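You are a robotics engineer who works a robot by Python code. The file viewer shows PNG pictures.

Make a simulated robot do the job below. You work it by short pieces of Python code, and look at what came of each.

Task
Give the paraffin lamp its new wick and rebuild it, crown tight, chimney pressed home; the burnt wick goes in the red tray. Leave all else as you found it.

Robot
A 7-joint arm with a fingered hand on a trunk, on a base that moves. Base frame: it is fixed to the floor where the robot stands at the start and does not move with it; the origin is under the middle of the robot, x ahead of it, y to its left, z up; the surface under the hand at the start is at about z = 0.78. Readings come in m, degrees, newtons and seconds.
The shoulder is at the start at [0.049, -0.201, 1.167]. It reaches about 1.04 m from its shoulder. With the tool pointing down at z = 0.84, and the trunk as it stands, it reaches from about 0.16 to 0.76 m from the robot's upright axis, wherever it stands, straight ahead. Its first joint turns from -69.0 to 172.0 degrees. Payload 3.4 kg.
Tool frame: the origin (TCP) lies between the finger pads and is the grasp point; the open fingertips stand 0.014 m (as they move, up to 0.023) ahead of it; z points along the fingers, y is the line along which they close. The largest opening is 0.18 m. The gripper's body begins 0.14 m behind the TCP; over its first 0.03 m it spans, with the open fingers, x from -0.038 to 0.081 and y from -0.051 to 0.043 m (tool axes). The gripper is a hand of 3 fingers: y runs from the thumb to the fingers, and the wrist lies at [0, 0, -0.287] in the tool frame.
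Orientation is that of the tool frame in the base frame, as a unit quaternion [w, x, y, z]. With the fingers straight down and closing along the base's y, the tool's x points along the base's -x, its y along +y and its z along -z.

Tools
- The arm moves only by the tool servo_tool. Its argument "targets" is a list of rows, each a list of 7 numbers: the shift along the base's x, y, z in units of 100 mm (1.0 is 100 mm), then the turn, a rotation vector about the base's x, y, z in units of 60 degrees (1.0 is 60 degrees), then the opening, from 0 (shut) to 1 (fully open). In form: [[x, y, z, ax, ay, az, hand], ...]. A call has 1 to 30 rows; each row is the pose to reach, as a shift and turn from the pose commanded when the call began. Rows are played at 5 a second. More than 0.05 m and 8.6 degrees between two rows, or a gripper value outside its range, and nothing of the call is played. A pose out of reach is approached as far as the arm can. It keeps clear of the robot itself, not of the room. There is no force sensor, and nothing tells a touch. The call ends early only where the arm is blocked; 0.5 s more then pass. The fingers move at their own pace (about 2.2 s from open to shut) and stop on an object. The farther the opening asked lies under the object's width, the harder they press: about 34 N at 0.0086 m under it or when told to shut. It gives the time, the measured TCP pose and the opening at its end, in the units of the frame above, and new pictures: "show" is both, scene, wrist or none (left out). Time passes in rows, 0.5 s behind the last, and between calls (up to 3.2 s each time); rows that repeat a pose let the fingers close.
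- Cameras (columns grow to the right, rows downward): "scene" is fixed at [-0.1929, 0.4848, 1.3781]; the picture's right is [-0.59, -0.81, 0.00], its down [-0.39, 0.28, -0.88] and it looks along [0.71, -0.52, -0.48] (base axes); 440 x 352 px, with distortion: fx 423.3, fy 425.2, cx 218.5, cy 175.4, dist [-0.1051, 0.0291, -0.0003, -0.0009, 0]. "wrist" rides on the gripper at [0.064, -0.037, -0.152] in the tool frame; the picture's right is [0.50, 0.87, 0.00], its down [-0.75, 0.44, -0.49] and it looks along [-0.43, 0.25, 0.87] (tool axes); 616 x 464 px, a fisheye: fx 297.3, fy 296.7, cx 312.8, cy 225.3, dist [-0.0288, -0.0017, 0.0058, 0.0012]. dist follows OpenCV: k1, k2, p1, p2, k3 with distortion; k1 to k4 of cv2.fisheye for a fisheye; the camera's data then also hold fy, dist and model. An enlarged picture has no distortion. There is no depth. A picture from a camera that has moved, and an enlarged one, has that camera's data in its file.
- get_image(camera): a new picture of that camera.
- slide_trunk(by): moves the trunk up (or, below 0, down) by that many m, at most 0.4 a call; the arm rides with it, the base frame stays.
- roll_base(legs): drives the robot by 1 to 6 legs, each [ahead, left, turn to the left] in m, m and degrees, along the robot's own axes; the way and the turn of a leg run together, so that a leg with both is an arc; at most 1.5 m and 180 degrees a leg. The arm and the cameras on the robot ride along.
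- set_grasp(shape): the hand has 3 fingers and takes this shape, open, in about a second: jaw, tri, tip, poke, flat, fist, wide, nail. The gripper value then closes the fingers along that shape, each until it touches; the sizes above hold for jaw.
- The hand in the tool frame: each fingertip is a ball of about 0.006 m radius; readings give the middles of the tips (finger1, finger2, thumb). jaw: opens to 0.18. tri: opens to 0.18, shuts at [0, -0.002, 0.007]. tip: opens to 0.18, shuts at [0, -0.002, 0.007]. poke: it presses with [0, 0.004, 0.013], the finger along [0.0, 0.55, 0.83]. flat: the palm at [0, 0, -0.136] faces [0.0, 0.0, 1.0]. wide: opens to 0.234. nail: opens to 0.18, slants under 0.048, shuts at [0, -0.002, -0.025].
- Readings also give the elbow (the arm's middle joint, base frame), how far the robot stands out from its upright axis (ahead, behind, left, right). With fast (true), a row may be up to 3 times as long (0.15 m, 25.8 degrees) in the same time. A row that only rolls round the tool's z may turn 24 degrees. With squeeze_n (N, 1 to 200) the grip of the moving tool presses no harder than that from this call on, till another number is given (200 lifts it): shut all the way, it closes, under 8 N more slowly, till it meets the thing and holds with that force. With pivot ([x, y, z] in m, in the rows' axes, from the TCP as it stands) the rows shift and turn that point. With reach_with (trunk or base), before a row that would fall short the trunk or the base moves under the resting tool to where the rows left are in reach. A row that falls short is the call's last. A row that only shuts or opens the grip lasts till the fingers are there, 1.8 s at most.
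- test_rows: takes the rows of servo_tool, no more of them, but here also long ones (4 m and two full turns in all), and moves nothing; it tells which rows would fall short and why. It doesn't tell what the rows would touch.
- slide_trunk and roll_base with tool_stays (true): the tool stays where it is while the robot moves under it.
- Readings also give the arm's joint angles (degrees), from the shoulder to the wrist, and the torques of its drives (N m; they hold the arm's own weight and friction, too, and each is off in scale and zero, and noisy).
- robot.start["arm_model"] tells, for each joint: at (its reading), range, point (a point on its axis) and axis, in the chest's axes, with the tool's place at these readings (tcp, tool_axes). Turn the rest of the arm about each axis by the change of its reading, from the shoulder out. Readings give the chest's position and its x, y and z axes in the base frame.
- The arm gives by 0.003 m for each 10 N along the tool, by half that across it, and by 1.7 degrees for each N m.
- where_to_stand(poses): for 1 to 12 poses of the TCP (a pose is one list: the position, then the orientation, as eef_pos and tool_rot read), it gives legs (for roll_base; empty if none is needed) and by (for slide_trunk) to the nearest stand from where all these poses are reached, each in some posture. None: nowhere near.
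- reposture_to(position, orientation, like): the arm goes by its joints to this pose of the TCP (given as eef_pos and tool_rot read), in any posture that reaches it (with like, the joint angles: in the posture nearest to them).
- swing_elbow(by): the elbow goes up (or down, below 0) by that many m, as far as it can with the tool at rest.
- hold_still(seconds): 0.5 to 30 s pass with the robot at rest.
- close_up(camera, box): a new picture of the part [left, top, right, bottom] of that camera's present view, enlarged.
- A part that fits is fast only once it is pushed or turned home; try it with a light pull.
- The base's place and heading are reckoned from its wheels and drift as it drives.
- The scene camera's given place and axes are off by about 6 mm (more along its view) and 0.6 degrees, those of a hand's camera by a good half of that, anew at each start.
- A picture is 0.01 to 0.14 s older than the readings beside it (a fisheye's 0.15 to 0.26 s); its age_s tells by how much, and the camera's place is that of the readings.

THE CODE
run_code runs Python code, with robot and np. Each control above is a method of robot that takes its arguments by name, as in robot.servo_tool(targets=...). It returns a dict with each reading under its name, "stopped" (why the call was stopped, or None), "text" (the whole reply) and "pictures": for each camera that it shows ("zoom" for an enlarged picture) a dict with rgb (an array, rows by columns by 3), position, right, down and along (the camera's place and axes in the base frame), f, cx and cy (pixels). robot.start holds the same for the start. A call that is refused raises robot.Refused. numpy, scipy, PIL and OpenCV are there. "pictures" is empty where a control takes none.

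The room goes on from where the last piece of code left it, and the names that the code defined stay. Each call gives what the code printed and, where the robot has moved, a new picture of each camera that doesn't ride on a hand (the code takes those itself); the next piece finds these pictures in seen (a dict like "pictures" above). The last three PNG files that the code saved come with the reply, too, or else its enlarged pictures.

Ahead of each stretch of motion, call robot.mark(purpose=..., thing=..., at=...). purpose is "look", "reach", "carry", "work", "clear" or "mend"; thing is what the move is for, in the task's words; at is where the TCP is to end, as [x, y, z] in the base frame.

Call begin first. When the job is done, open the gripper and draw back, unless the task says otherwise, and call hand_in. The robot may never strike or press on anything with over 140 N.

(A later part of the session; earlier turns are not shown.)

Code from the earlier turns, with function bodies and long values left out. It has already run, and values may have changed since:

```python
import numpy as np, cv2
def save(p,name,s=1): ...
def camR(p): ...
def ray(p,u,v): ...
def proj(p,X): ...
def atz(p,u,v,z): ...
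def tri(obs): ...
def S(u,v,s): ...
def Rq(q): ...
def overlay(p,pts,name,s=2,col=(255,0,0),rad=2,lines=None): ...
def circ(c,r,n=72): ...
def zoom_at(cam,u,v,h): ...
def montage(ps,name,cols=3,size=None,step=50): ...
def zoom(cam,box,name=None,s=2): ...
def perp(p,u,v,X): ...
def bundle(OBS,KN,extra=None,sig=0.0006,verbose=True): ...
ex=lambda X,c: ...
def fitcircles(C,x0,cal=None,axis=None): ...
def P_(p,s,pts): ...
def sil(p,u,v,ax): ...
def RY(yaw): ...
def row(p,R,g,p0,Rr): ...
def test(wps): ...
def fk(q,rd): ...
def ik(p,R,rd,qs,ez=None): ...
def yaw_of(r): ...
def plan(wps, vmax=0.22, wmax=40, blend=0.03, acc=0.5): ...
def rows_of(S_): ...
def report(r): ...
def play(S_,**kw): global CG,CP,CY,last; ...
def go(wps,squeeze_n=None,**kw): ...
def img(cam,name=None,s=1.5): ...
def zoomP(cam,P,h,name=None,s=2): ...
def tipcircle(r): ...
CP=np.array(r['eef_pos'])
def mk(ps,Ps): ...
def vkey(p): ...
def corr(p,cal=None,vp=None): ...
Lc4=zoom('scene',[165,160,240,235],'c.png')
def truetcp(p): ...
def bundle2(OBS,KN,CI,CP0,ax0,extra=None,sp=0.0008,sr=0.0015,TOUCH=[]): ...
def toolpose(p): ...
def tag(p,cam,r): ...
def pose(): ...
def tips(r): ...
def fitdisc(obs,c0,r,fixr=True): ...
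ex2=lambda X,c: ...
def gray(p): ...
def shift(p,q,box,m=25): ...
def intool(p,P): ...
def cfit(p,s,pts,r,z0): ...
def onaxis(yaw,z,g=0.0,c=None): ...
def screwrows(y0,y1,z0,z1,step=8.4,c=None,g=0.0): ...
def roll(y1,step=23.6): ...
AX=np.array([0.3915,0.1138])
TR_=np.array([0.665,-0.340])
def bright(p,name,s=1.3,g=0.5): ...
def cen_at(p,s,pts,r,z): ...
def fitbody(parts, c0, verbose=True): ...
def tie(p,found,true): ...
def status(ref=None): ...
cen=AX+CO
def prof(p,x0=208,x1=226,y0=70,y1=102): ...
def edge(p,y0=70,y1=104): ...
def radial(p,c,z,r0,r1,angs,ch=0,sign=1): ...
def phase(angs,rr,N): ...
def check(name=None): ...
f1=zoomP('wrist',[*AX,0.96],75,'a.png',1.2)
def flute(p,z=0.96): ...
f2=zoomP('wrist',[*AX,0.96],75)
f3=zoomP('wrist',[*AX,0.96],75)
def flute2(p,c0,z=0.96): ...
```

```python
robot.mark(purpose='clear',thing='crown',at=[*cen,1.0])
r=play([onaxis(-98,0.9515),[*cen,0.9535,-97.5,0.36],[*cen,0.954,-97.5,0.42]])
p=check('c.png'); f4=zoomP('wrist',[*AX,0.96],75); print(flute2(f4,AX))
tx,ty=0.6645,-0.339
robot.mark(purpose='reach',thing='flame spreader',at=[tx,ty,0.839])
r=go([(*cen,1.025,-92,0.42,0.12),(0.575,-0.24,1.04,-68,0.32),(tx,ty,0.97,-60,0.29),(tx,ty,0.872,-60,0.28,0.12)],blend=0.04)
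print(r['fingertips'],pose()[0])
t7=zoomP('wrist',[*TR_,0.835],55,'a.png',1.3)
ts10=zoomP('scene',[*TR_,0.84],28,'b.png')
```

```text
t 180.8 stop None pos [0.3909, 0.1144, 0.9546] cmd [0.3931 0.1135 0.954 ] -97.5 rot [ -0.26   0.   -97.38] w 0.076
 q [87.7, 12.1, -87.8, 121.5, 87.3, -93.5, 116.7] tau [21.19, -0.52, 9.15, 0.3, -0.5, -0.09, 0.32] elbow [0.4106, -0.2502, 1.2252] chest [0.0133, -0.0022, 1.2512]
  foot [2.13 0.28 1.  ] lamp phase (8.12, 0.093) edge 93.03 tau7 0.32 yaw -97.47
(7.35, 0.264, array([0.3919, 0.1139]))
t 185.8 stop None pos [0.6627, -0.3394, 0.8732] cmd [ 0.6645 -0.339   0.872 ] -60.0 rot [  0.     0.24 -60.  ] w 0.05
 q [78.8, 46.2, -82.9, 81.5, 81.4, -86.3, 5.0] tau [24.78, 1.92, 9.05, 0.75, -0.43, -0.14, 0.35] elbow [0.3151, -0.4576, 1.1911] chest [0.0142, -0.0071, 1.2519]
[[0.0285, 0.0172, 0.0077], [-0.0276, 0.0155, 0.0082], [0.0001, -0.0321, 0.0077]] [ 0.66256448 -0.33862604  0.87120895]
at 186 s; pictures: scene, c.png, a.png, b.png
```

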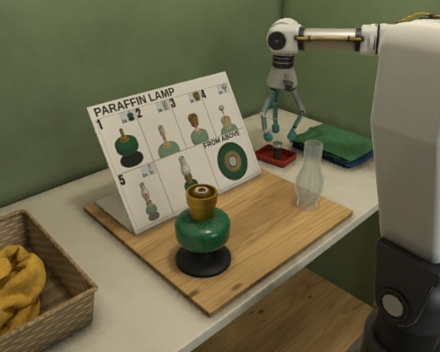

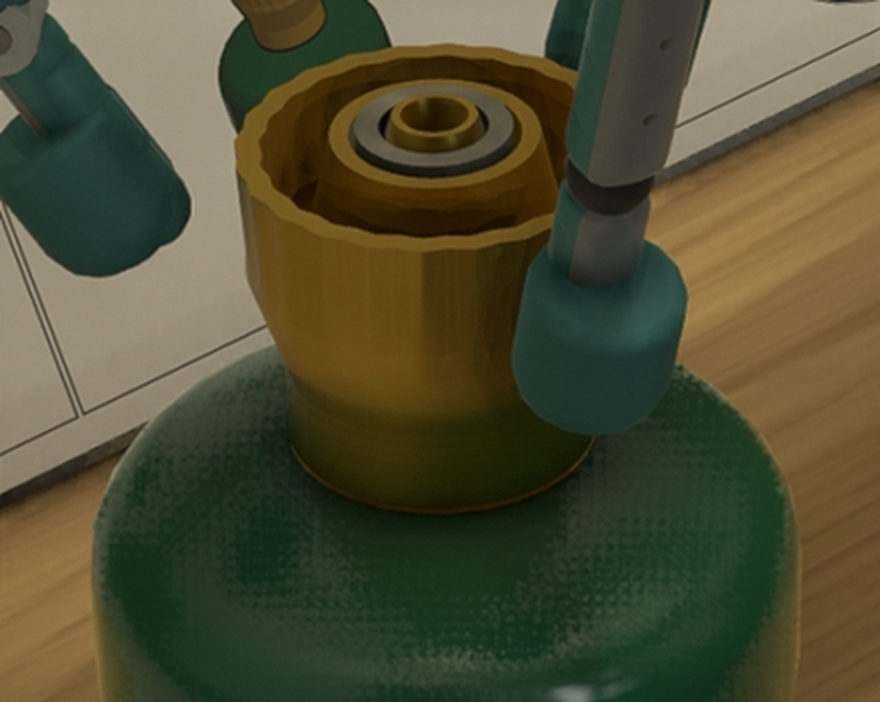

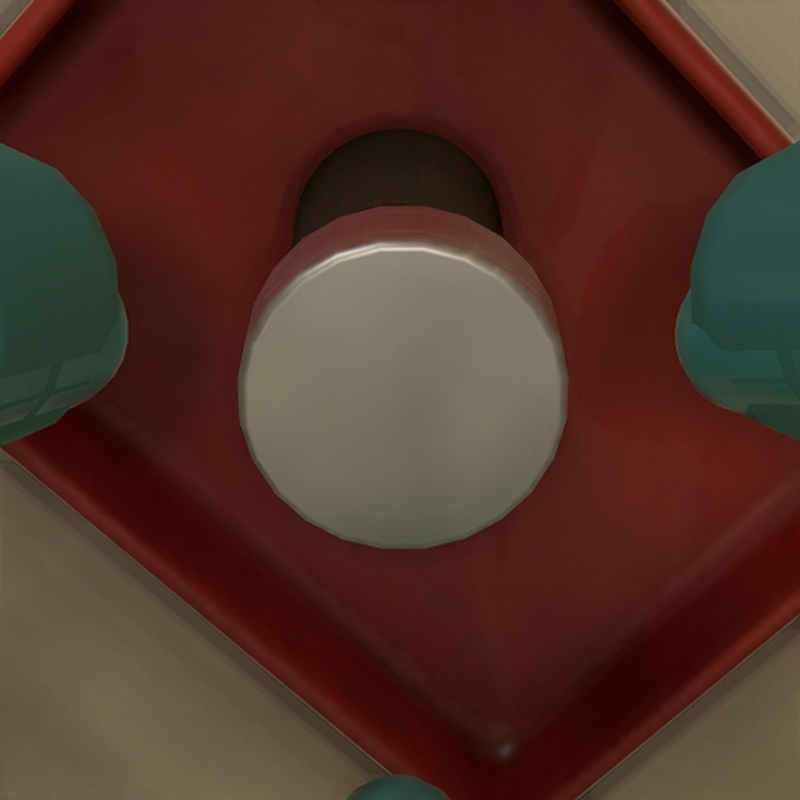

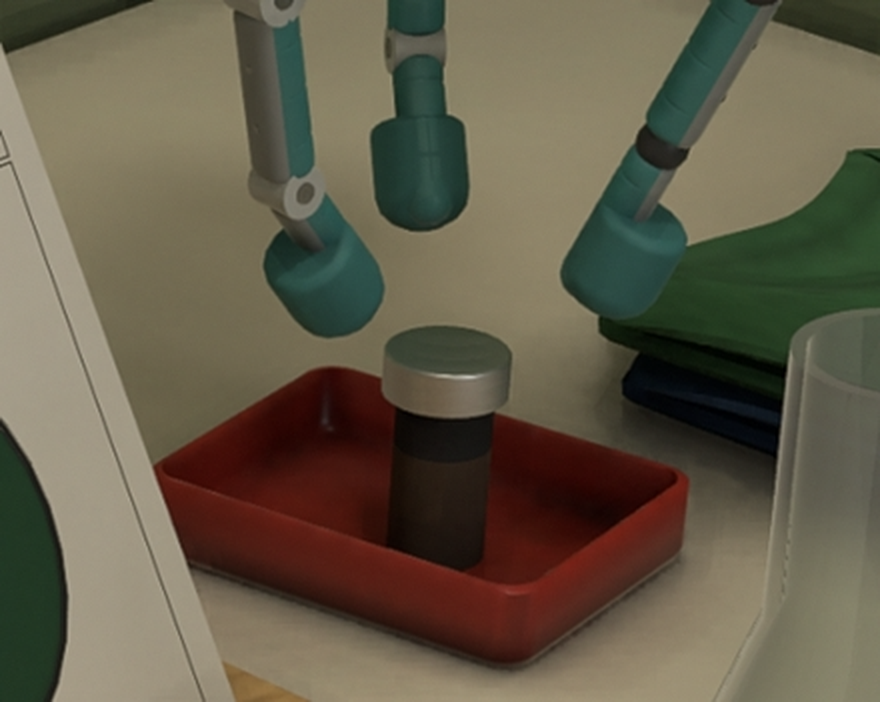

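```python
x=cfit(t7,1.3,[(238,392),(568,392),(403,549),(403,240),(285,503),(521,503),(285,285),(521,285)],0.0152,0.838); print(x)
H=cen_at(t7,1.3,[(238,392),(568,392),(403,549),(403,240),(285,503),(521,503),(285,285),(521,285)],0.0152,0.8378)[0]; print(H)
d=H-pose()[0][:2]; print(d)
tx,ty=CP[:2]+d*0.8
r=go([(tx,ty,0.8392,-60,0.25,0.05)])
print(pose()[0])
t8=zoomP('wrist',[*TR_,0.835],60,'a.png',1.3)
ts11=zoomP('scene',[*TR_,0.84],28,'b.png')
```

```text
[ 0.66159993 -0.33789488  0.84154257]
[ 0.66284973 -0.33858852]
[2.85250946e-04 3.75179151e-05]
t 187.1 stop None pos [0.6622, -0.3397, 0.8398] cmd [ 0.6647 -0.339   0.8392] -60.0 rot [  0.12   0.24 -60.1 ] w 0.046
 q [76.1, 45.3, -83.3, 79.7, 79.9, -83.6, 4.4] tau [24.37, 2.16, 8.97, 1.01, -0.51, -0.04, 0.39] elbow [0.3125, -0.4515, 1.1755] chest [0.0142, -0.0071, 1.2519]
[ 0.66323129 -0.3374741   0.83980806]
at 187 s; pictures: scene, a.png, b.png
```

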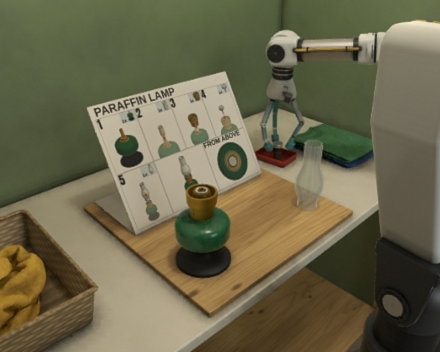

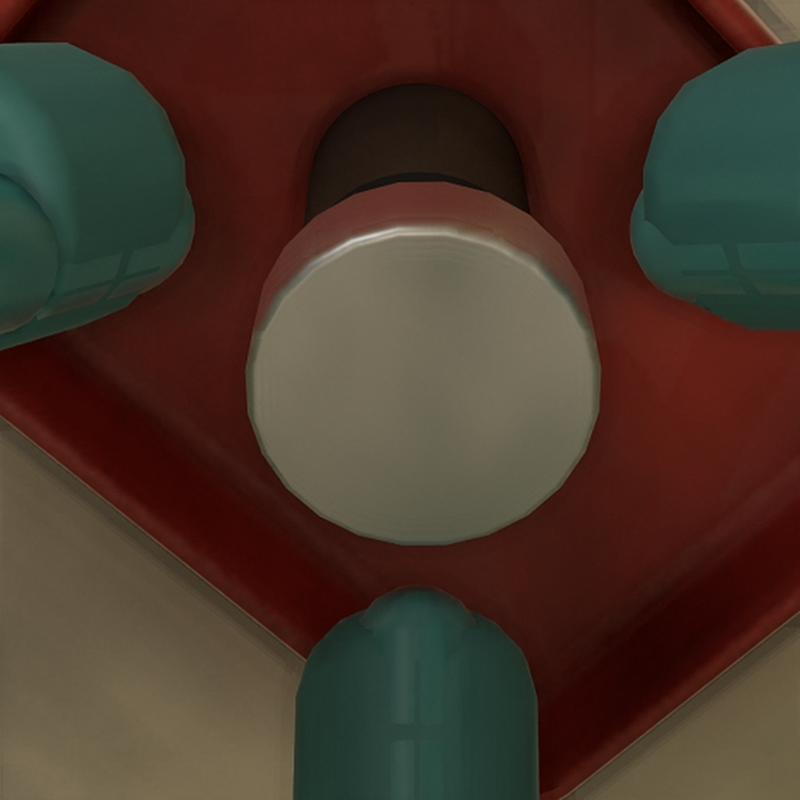

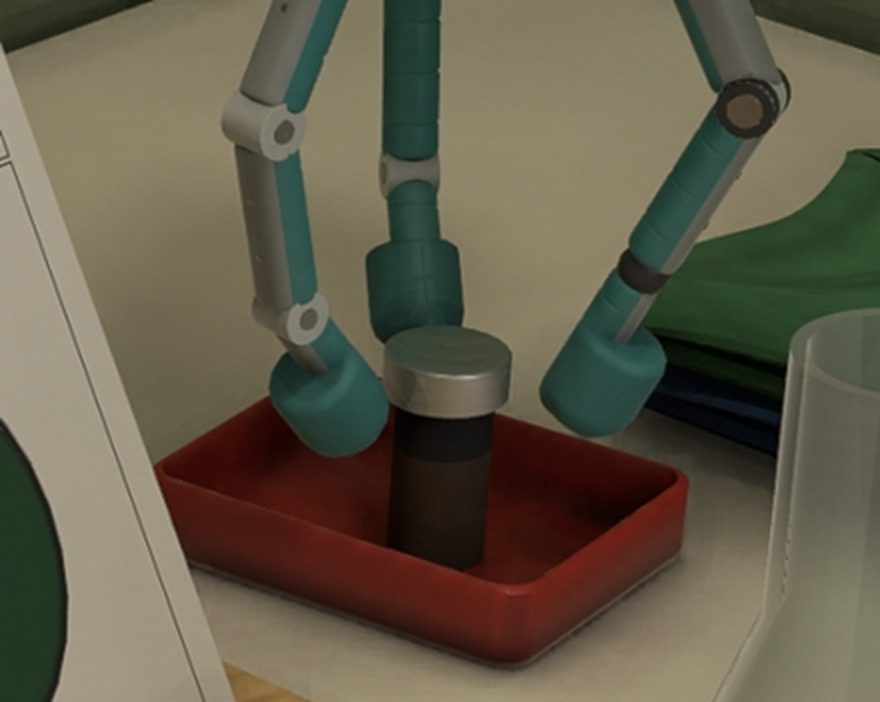

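```python
r=play([[tx,ty-0.0004,0.8392,-60,0.2],[tx,ty-0.0004,0.8392,-60,0.0]],squeeze_n=12)
print(r['fingertips'],tipcircle(r)[:2],pose()[0])
robot.mark(purpose='carry',thing='flame spreader',at=[*cen,0.983])
cen=np.array([0.3935,0.1132])
r=go([(tx,ty-0.0004,0.888,-60,0,0.07),(tx,ty,1.0,-60,0),(0.575,-0.24,1.06,-60,0),(*cen,1.06,-60,0),(*cen,1.011,-60,0,0.05)],blend=0.03)
print(r['fingertips'],tipcircle(r)[:2],pose()[0])
h1=zoomP('wrist',[*AX,0.985],65,'a.png',1.4)
hs1=zoomP('scene',[*AX,0.985],28,'b.png')
ts12=zoomP('scene',[*TR_,0.82],28,'c.png')
```

```text
t 188.7 stop None pos [0.6633, -0.3385, 0.8388] cmd [ 0.6647 -0.3394  0.8392] -60.0 rot [  0.     0.24 -60.  ] w 0.0279
 q [76.1, 45.1, -83.3, 79.5, 79.8, -83.5, 4.3] tau [24.76, 1.99, 9.01, 0.76, -0.48, -0.12, 0.33] elbow [0.3122, -0.4502, 1.1754] chest [0.0141, -0.0071, 1.2519]
[[0.0158, 0.0096, 0.0067], [-0.0175, 0.0092, 0.0067], [-0.0007, -0.019, 0.0057]] (array([-7.38066992e-04,  8.15771110e-05,  6.36666667e-03]), np.float64(0.019081615081990987)) [ 0.66308847 -0.33779223  0.83913643]
t 193.7 stop None pos [0.3913, 0.1122, 1.0136] cmd [0.3935 0.1132 1.011 ] -60.0 rot [  0.     0.24 -60.  ] w 0.0286
 q [92.6, 12.2, -82.7, 121.3, 94.5, -95.9, 79.4] tau [21.05, -0.49, 9.14, -0.9, -0.54, -0.04, 0.33] elbow [0.4129, -0.2518, 1.2616] chest [0.0121, -0.0023, 1.252]
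[[0.0157, 0.0095, 0.0068], [-0.016, 0.0098, 0.0066], [0.0002, -0.0203, 0.0069]] (array([-0.00025206, -0.00113383,  0.00676667]), np.float64(0.019171500006883665)) [0.39309835 0.11263414 1.01260038]
at 194 s; pictures: scene, a.png, b.png, c.png
```

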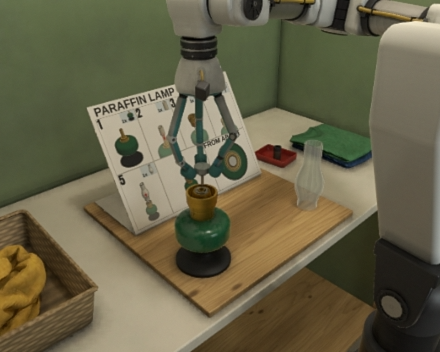

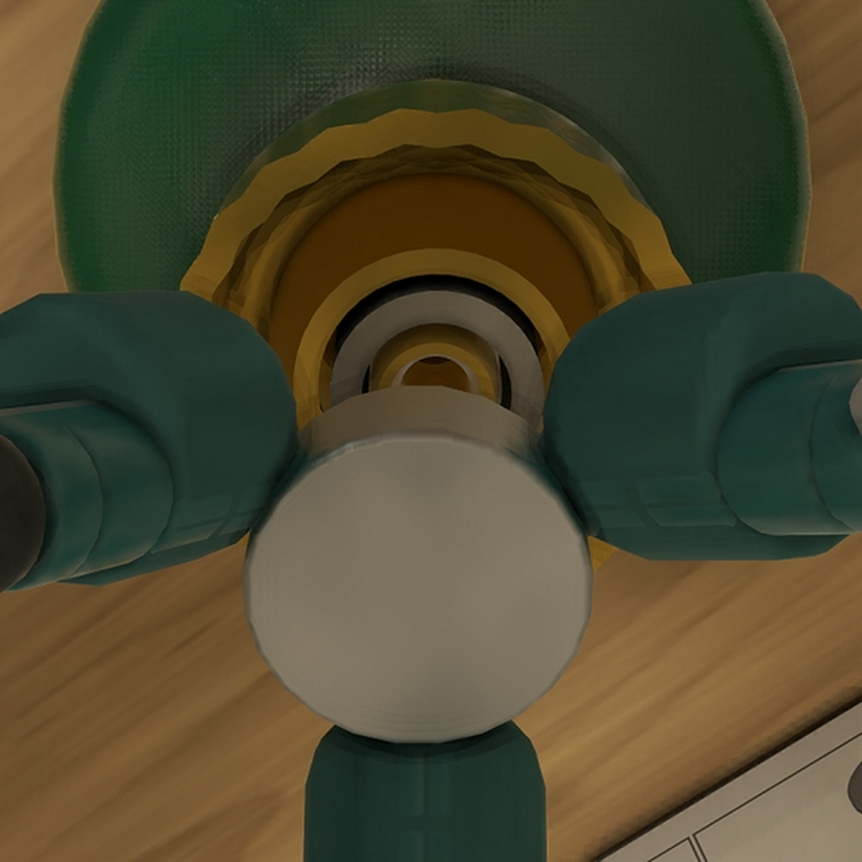

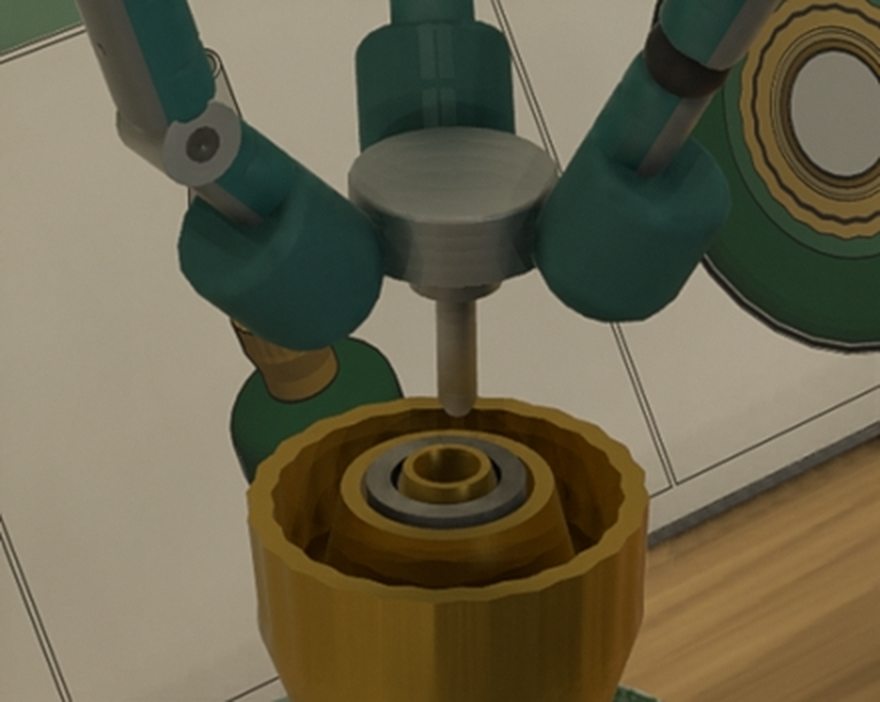

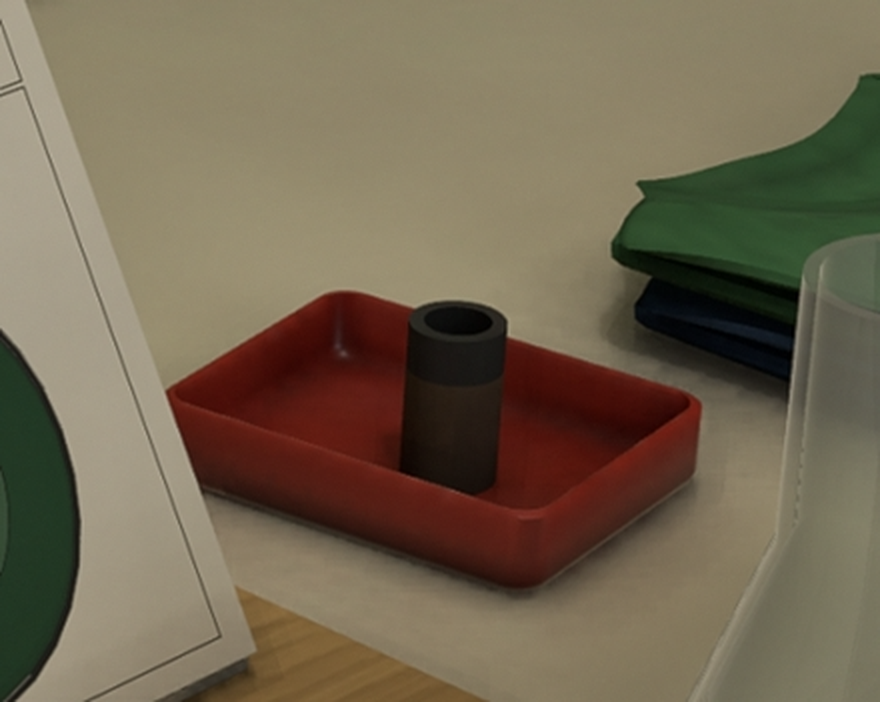

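```python
cn_=cen_at(h1,1.4,[(435,248),(365,267),(505,267),(312,320),(558,320),(297,362)],0.016,0.9622); print('cone',cn_)
tie(h1,cn_[0],AX)
hb=fitbody([(0,0.0152,P_(hs1,2,[(348,177),(557,174),(452,126),(452,224)])+P_(h1,1.4,[(246,588),(593,588),(419,743),(419,432),(297,700),(541,700),(300,475),(538,475)])),
 (-0.0098,0.0152,P_(hs1,2,[(454,287),(400,281),(510,280)])+P_(h1,1.4,[(420,385),(360,396),(480,396)]))],[0.392,0.113,1.012])
print('pin tip',hb[:2]-0.037*hb[3:5],'AX',AX)
print(sil(hs1,*S(458,402,2),AX),sil(hs1,*S(452.5,175,2),AX),sil(hs1,*S(447,465,2),AX))
```

```text
cone (array([0.39343575, 0.11401471]), 0.12)
centre [0.391  0.1118 1.0136] lean [-1.84  0.18] rms 0.42
pin tip [0.39218623 0.11169032] AX [0.3915 0.1138]
(np.float64(0.976), -0.0019) (np.float64(1.0142), -0.0019) (np.float64(0.9652), 0.0)
at 194 s; pictures: none, as the robot has not moved
```

```python
sx,sy=CP[:2]+[0.0,0.0013]
r=go([(sx,sy,1.005,-60,0,0.02),(sx,sy,0.9955,-60,0,0.025)],blend=0.002)
z=pose()[0][2]; print(pose()[0])
hs2=zoomP('scene',[*AX,0.975],28,'a.png')
if z<0.998 and r['joint torques'][2]>8.0:
    r=go([(sx,sy,0.9805,-60,0,0.03)])
    print(pose()[0])
hs3=zoom('scene',[165,160,240,235],'b.png')
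h3=zoomP('wrist',[*AX,0.975],65,'c.png',1.2)
```

```text
t 195.5 stop None pos [0.3912, 0.1156, 0.996] cmd [0.3935 0.1145 0.9955] -60.0 rot [  0.     0.24 -60.  ] w 0.0287
 q [91.3, 12.0, -84.2, 121.4, 92.5, -95.1, 79.5] tau [20.74, -1.42, 8.82, -0.25, -0.48, 0.05, 0.38] elbow [0.4121, -0.251, 1.2499] chest [0.0121, -0.0023, 1.252]
[0.39184846 0.11468611 0.99765734]
t 196.8 stop None pos [0.3901, 0.1154, 0.9809] cmd [0.3935 0.1145 0.9805] -60.0 rot [  0.     0.24 -60.  ] w 0.0287
 q [90.1, 12.0, -85.7, 121.5, 90.5, -94.2, 79.4] tau [20.99, -1.35, 9.05, -0.67, -0.42, 0.06, 0.36] elbow [0.4108, -0.2495, 1.2398] chest [0.0121, -0.0024, 1.252]
[0.39072691 0.11478322 0.98043439]
at 197 s; pictures: scene, a.png, b.png, c.png
```

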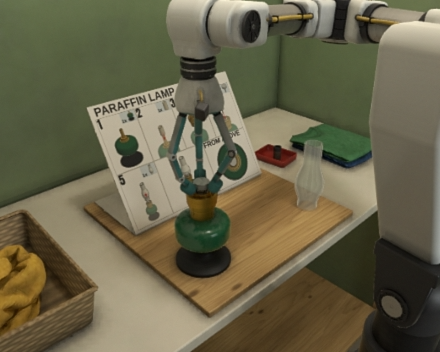

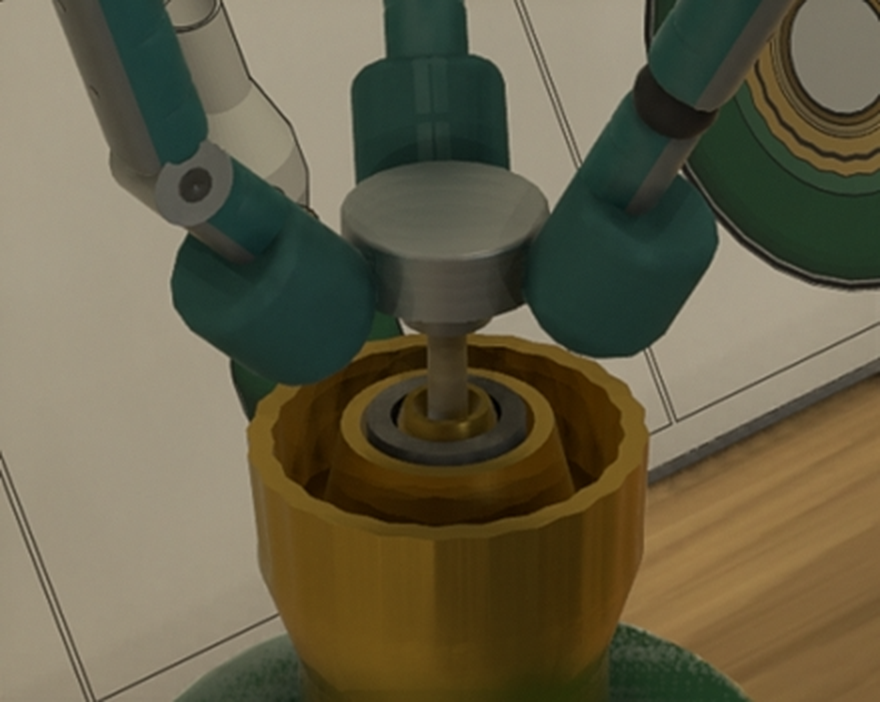

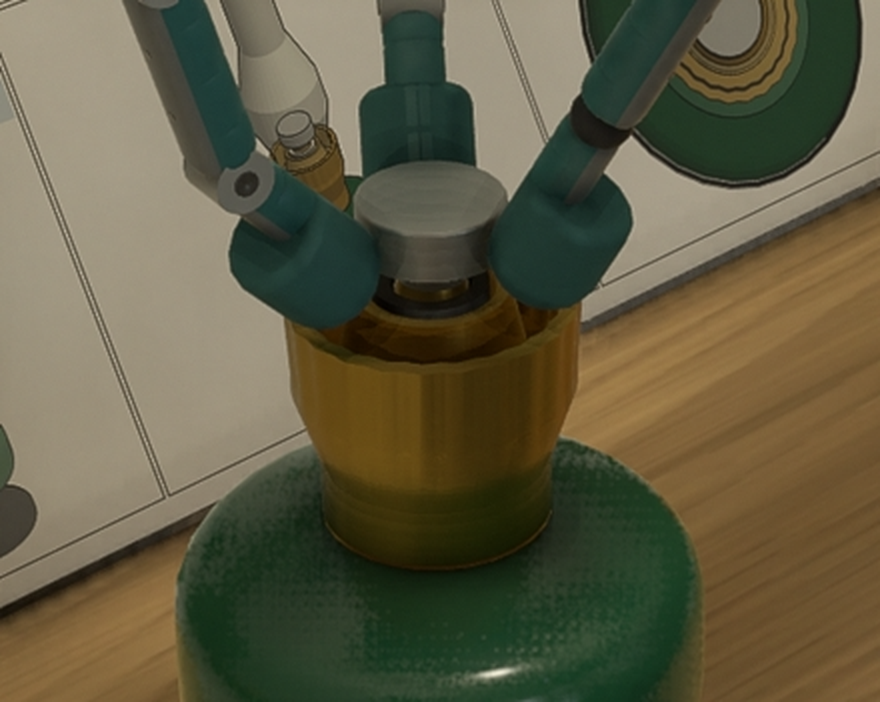

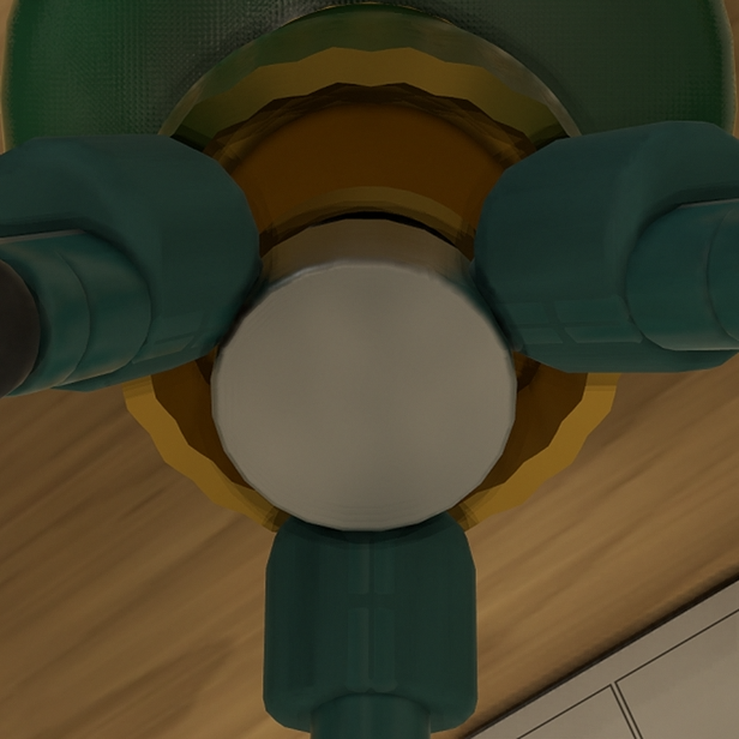

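```python
r=play([[sx+0.0003,sy,0.9788,-60,0.0]])
robot.mark(purpose='clear',thing='flame spreader',at=[sx,sy,1.02])
r=play([[sx+0.0003,sy,0.9795,-60,0.17],[sx+0.0003,sy,0.9805,-60,0.22],[sx+0.0003,sy,0.982,-60,0.27]])
hx,hy=0.4115,-0.2100
robot.mark(purpose='reach',thing='chimney',at=[hx,hy,0.932])
r=go([(sx,sy,1.04,-60,0.30,0.1),(hx,hy,1.04,-60,0.42),(hx,hy,0.998,-60,0.42,0.1)],blend=0.025)
print(r['fingertips'],pose()[0])
j1=zoomP('wrist',[hx,hy,0.95],65,'a.png',1.4)
js1=zoomP('scene',[hx,hy,0.96],30,'b.png')
hs4=zoom('scene',[165,160,240,235],'c.png')
print('spreader vs start',shift(Lc4,hs4,(170,75,256,142),8),'crown vs start',shift(Lc4,hs4,(135,150,292,200),8))
```

```text
t 197.1 stop None pos [0.3903, 0.1153, 0.9806] cmd [0.3938 0.1145 0.9788] -60.0 rot [  0.     0.24 -60.  ] w 0.0289
 q [90.0, 12.1, -85.7, 121.5, 90.4, -94.2, 79.4] tau [20.09, -0.46, 8.07, -0.26, -0.45, 0.01, 0.29] elbow [0.4108, -0.2495, 1.2398] chest [0.012, -0.0024, 1.252]
t 198.3 stop None pos [0.3924, 0.1145, 0.9806] cmd [0.3938 0.1145 0.982 ] -60.0 rot [  0.     0.24 -60.  ] w 0.0486
 q [90.1, 12.0, -85.6, 121.4, 90.6, -94.3, 79.4] tau [21.91, -1.15, 9.34, -0.7, -0.47, -0.11, 0.35] elbow [0.4124, -0.2495, 1.2436] chest [0.0121, -0.0024, 1.252]
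t 201.5 stop None pos [0.4093, -0.2095, 0.9979] cmd [ 0.4115 -0.21    0.998 ] -60.0 rot [  0.     0.24 -60.  ] w 0.0755
 q [87.8, 62.4, -77.8, 140.1, 95.3, -97.0, 47.8] tau [15.13, 0.4, 7.62, -0.74, -0.55, -0.05, 0.34] elbow [0.2341, -0.5276, 1.2437] chest [0.0135, -0.0057, 1.2502]
[[0.0381, 0.0218, 0.0067], [-0.0382, 0.0223, 0.0075], [-0.0003, -0.0431, 0.0069]] [ 0.40972611 -0.21001703  0.99802029]
spreader vs start [2.65 0.87 0.97] crown vs start [2.12 0.08 0.96]
at 201 s; pictures: scene, a.png, b.png, c.png
```

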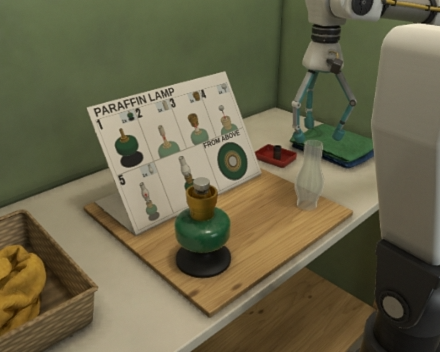

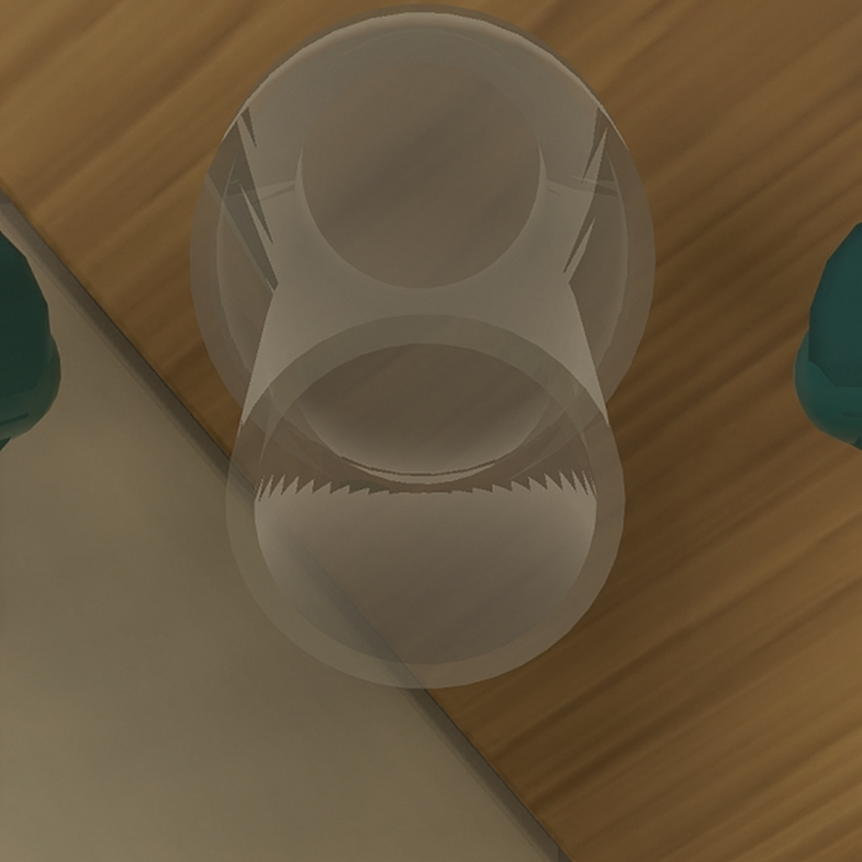

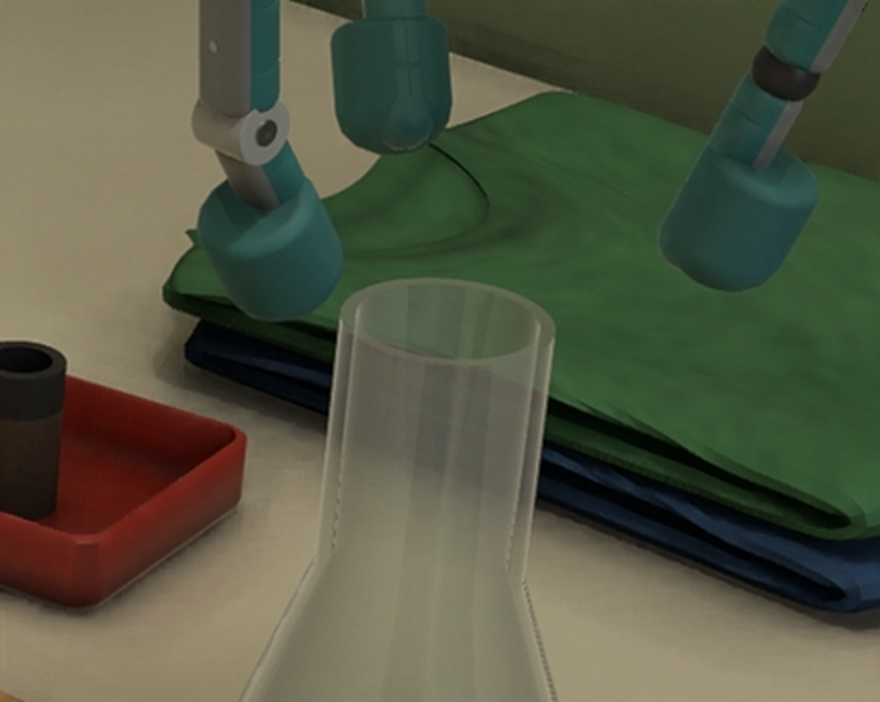

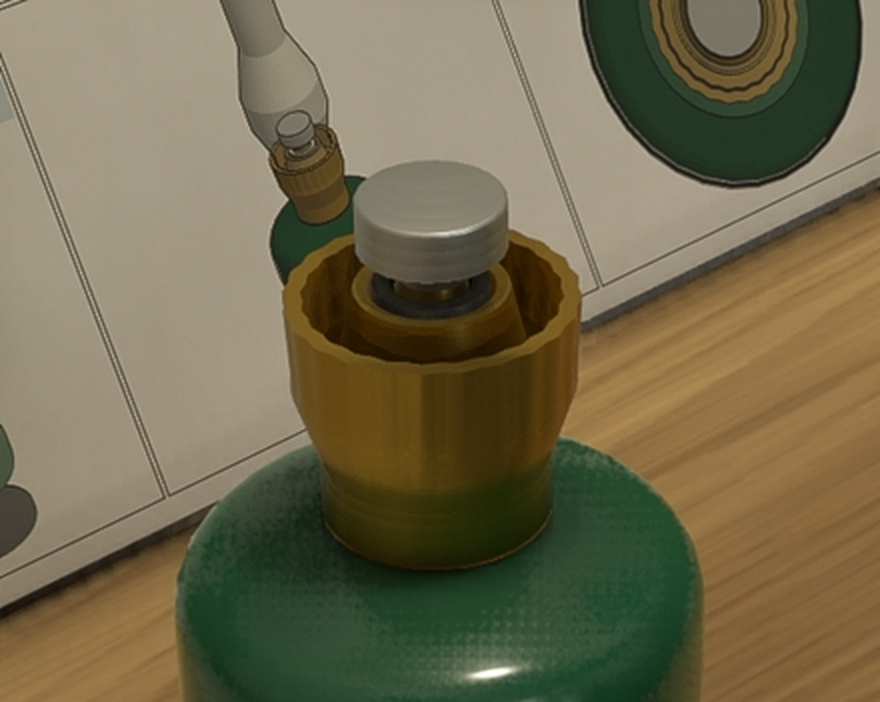

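```python
X=tri([(corr(j1),*S(425.5,501,1.4)),(corr(js1),*S(448,321,2))]); print(X)
H=cen_at(j1,1.4,[(226,501),(625,501),(425,314),(425,688)],0.021,0.9675); print(H)
d=H[0]-pose()[0][:2]; print(d)
hx,hy=CP[:2]+d*0.8
r=go([(hx,hy,0.975,-60,0.40,0.08),(hx,hy,0.9335,-60,0.33,0.07)])
print(pose()[0])
j2=zoomP('wrist',[hx,hy,0.93],95,'a.png',1.3)
```

```text
(array([ 0.40953722, -0.21040759,  0.96691048]), [np.float64(0.000662053514779268), np.float64(0.000662053514779208)])
(array([ 0.41085965, -0.21049533]), 0.17)
[ 0.00113354 -0.0004783 ]
t 202.9 stop None pos [0.4089, -0.2101, 0.933] cmd [ 0.4124 -0.2104  0.9335] -60.0 rot [  0.     0.24 -60.  ] w 0.0592
 q [80.2, 62.7, -82.3, 140.1, 84.5, -92.5, 46.9] tau [14.84, 1.81, 7.91, 0.52, -0.5, -0.03, 0.32] elbow [0.2314, -0.5281, 1.2134] chest [0.0135, -0.0057, 1.2502]
[ 0.40951394 -0.21097358  0.93384899]
at 203 s; pictures: scene, a.png
```

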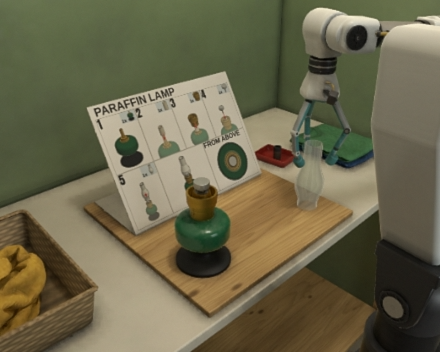

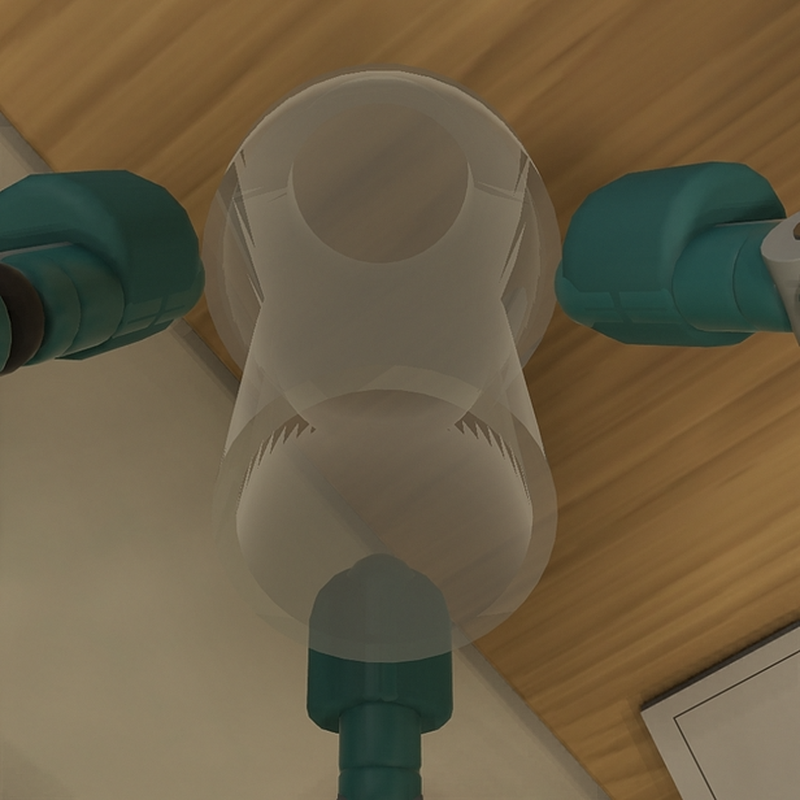

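```python
r=play([[hx,hy,0.9335,-60,0.27],[hx,hy,0.9335,-60,0.0]],squeeze_n=28)
print(r['fingertips'],tipcircle(r)[:2],pose()[0])
robot.mark(purpose='carry',thing='chimney',at=[*cen,1.082])
cen=np.array([0.3935,0.1135])
r=go([(hx,hy,0.97,-60,0,0.08),(hx,hy+0.01,1.09,-60,0),(0.398,-0.02,1.155,-60,0),(*cen,1.155,-60,0,0.18),(*cen,1.127,-60,0,0.05)],blend=0.03)
print(r['fingertips'],tipcircle(r)[:2],pose()[0])
m1=zoomP('wrist',[*AX,1.06],90,'a.png',1.5)
ms1=zoomP('scene',[*AX,0.985],30,'b.png')
ms1t=zoomP('scene',[*AX,1.14],30,'c.png')
```

```text
t 205.4 stop None pos [0.4116, -0.2097, 0.9345] cmd [ 0.4124 -0.2104  0.9335] -60.0 rot [  0.     0.24 -60.  ] w 0.0364
 q [80.2, 62.7, -82.3, 140.0, 84.5, -92.5, 46.9] tau [16.29, 1.05, 8.29, 0.29, -0.52, -0.1, 0.34] elbow [0.2327, -0.5272, 1.2125] chest [0.0135, -0.0057, 1.2502]
[[0.0225, 0.0129, 0.0062], [-0.023, 0.0129, 0.0072], [-0.0002, -0.019, 0.0066]] (array([-0.00025   ,  0.00506223,  0.00666667]), np.float64(0.0240622776539172)) [ 0.41014246 -0.21047821  0.93427986]
t 209.3 stop None pos [0.391, 0.1138, 1.1278] cmd [0.3935 0.1135 1.127 ] -60.0 rot [  0.     0.24 -60.  ] w 0.0365
 q [108.9, 11.9, -78.4, 115.4, 111.5, -95.9, 76.4] tau [20.52, 1.19, 9.32, -2.97, -0.58, -0.01, 0.38] elbow [0.3935, -0.2469, 1.3674] chest [0.0138, -0.0019, 1.2501]
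[[0.0225, 0.0129, 0.0062], [-0.0225, 0.0131, 0.0067], [0.0, -0.0189, 0.0044]] (array([-3.56217346e-05,  4.98510972e-03,  5.76666667e-03]), np.float64(0.023885136280594747)) [0.39109946 0.11463968 1.12780929]
at 209 s; pictures: scene, a.png, b.png, c.png
```

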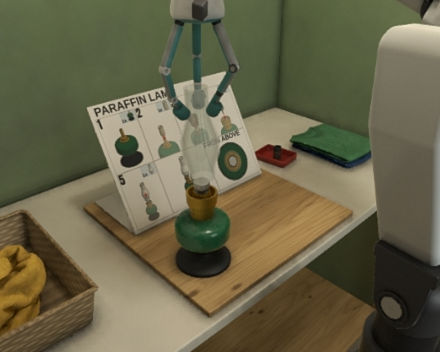

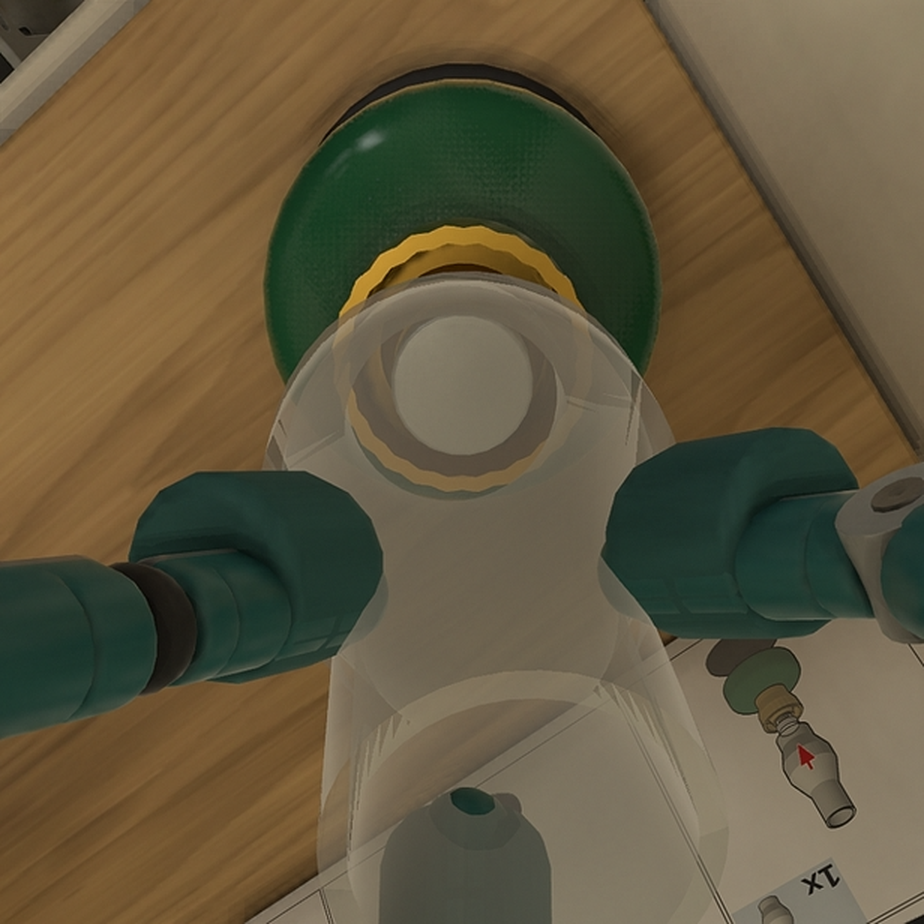

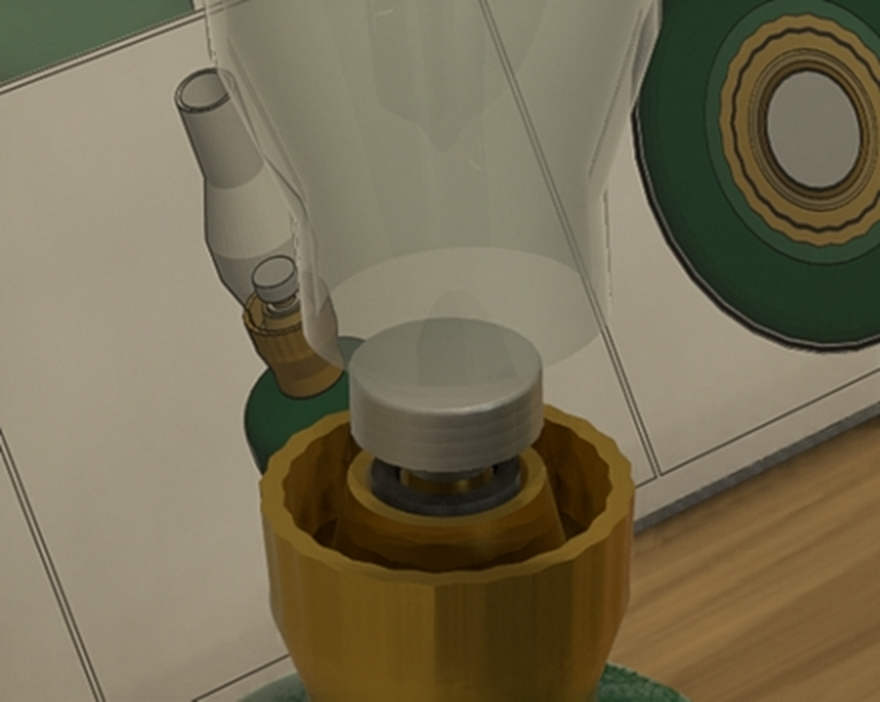

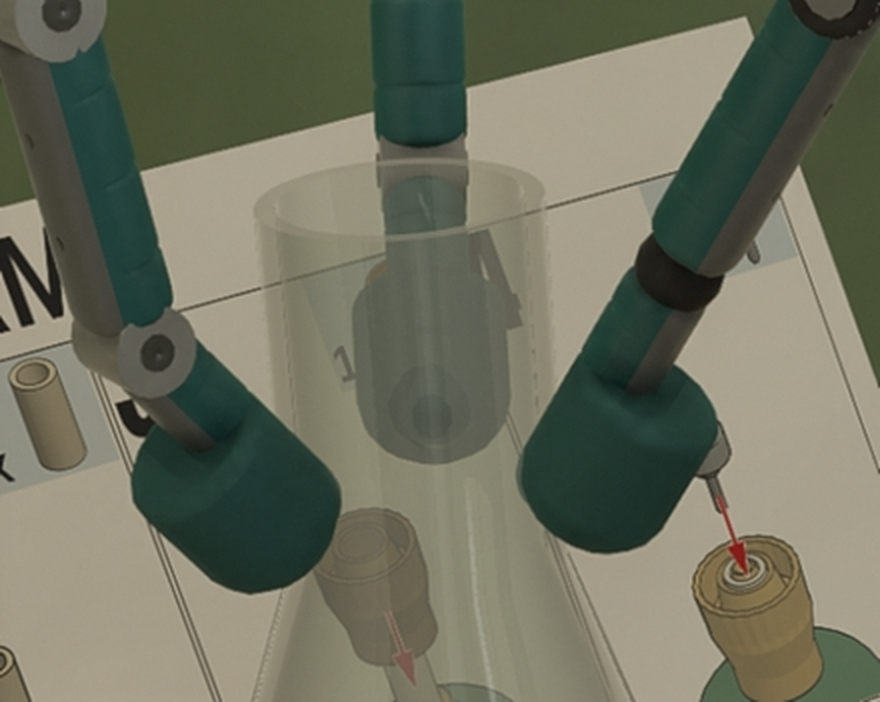

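```python
m1b=zoomP('wrist',[*AX,0.985],40,'a.png',1.5)
m1t=zoomP('wrist',[AX[0]+0.005,AX[1]+0.003,1.161],62,'b.png',1.5)
```

```text
at 209 s; pictures: a.png, b.png
```

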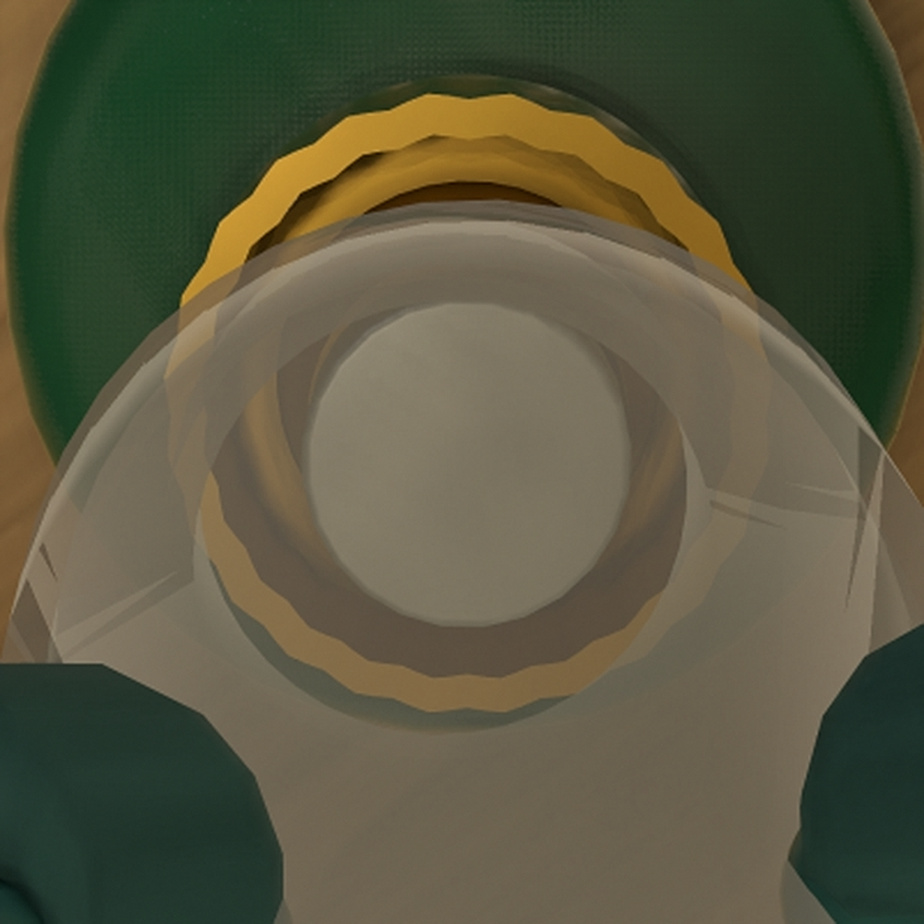

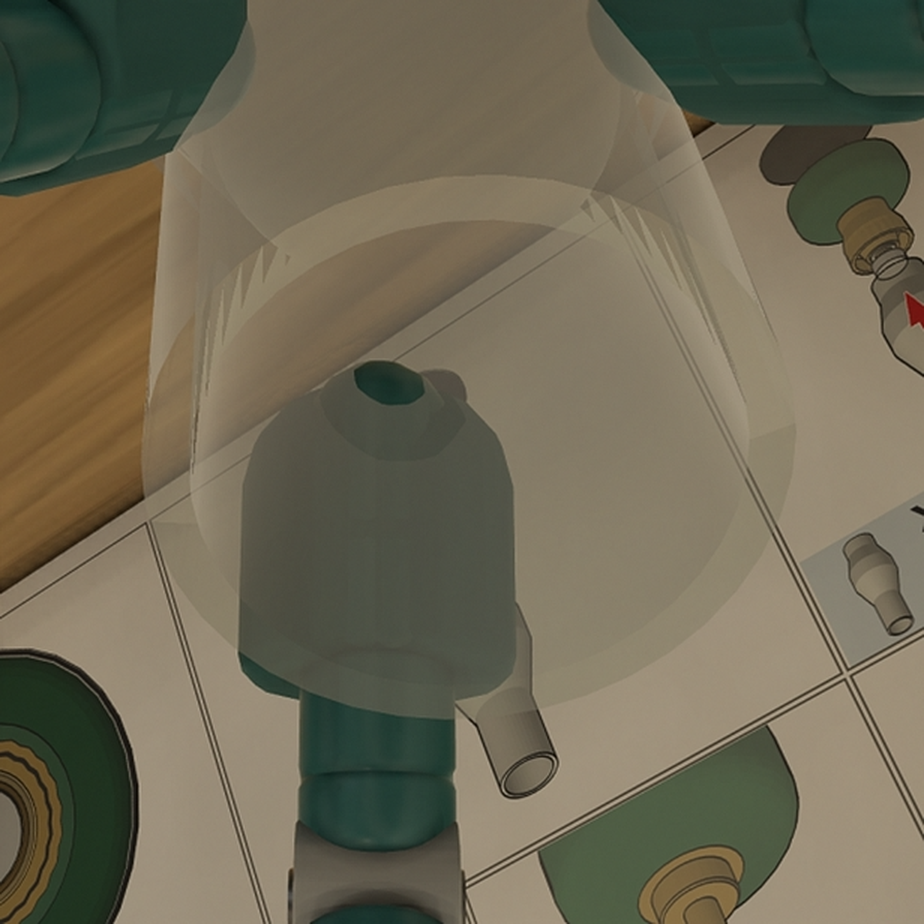

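```python
rim=cen_at(m1b,1.5,[(427,93),(511,94),(165,380),(769,380),(430,712),(505,712),(218,222),(718,222)],0.0305,0.96); print('rim',rim)
tie(m1b,rim[0],AX)
parts=[(0,0.021,P_(m1t,1.5,[(141,460),(796,435),(475,175),(455,719),(240,650),(300,693),(620,683),(300,220),(650,215)])+P_(ms1t,2,[(254,213),(546,187),(395,160),(405,241)])),
 (0,0.018,P_(m1t,1.5,[(190,475),(750,450),(478,220),(460,681)])),
 (-0.1695,0.0217,P_(m1b,1.5,[(207,520),(688,490),(445,734),(250,390),(660,390),(300,690),(600,680)])+P_(ms1,2,[(455,247),(360,275),(560,262)])),
 (-0.1695,0.0245,P_(ms1,2,[(303,325),(609,305),(350,371),(545,371)]))]
mb=fitbody(parts,[0.396,0.118,1.161])
n_=np.array([mb[3],mb[4],1]); n_/=np.linalg.norm(n_); bot=mb[:3]-0.1695*n_; print('bottom',bot,'AX',AX,'tcp',truetcp(m1b))
for prt in parts:
    print([round(float((lambda o,d,C:np.linalg.norm(o+d*((C-o)@n_)/(d@n_)-C))(*ray(corr(p),u,v),mb[:3]+prt[0]*n_)-prt[1])*1000,1) for p,u,v in prt[2]])
```

```text
rim (array([0.39079222, 0.1150238 ]), 0.14)
centre [0.3987 0.1158 1.161 ] lean [2.42 1.51] rms 0.55
bottom [0.39153021 0.11134807 0.99170299] AX [0.3915 0.1138] tcp [0.39180725 0.11341588 1.12780929]
[0.2, 0.4, 0.1, 0.5, 0.3, 0.8, 0.7, 0.2, 0.1, 0.1, 0.2, 0.3, 0.4]
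[0.1, 0.5, 0.1, 0.0]
[0.2, 0.6, -0.3, -1.1, 0.3, 0.1, 0.2, 0.0, -1.1, 0.4]
[-0.3, -0.0, 0.3, 1.9]
at 209 s; pictures: none, as the robot has not moved
```

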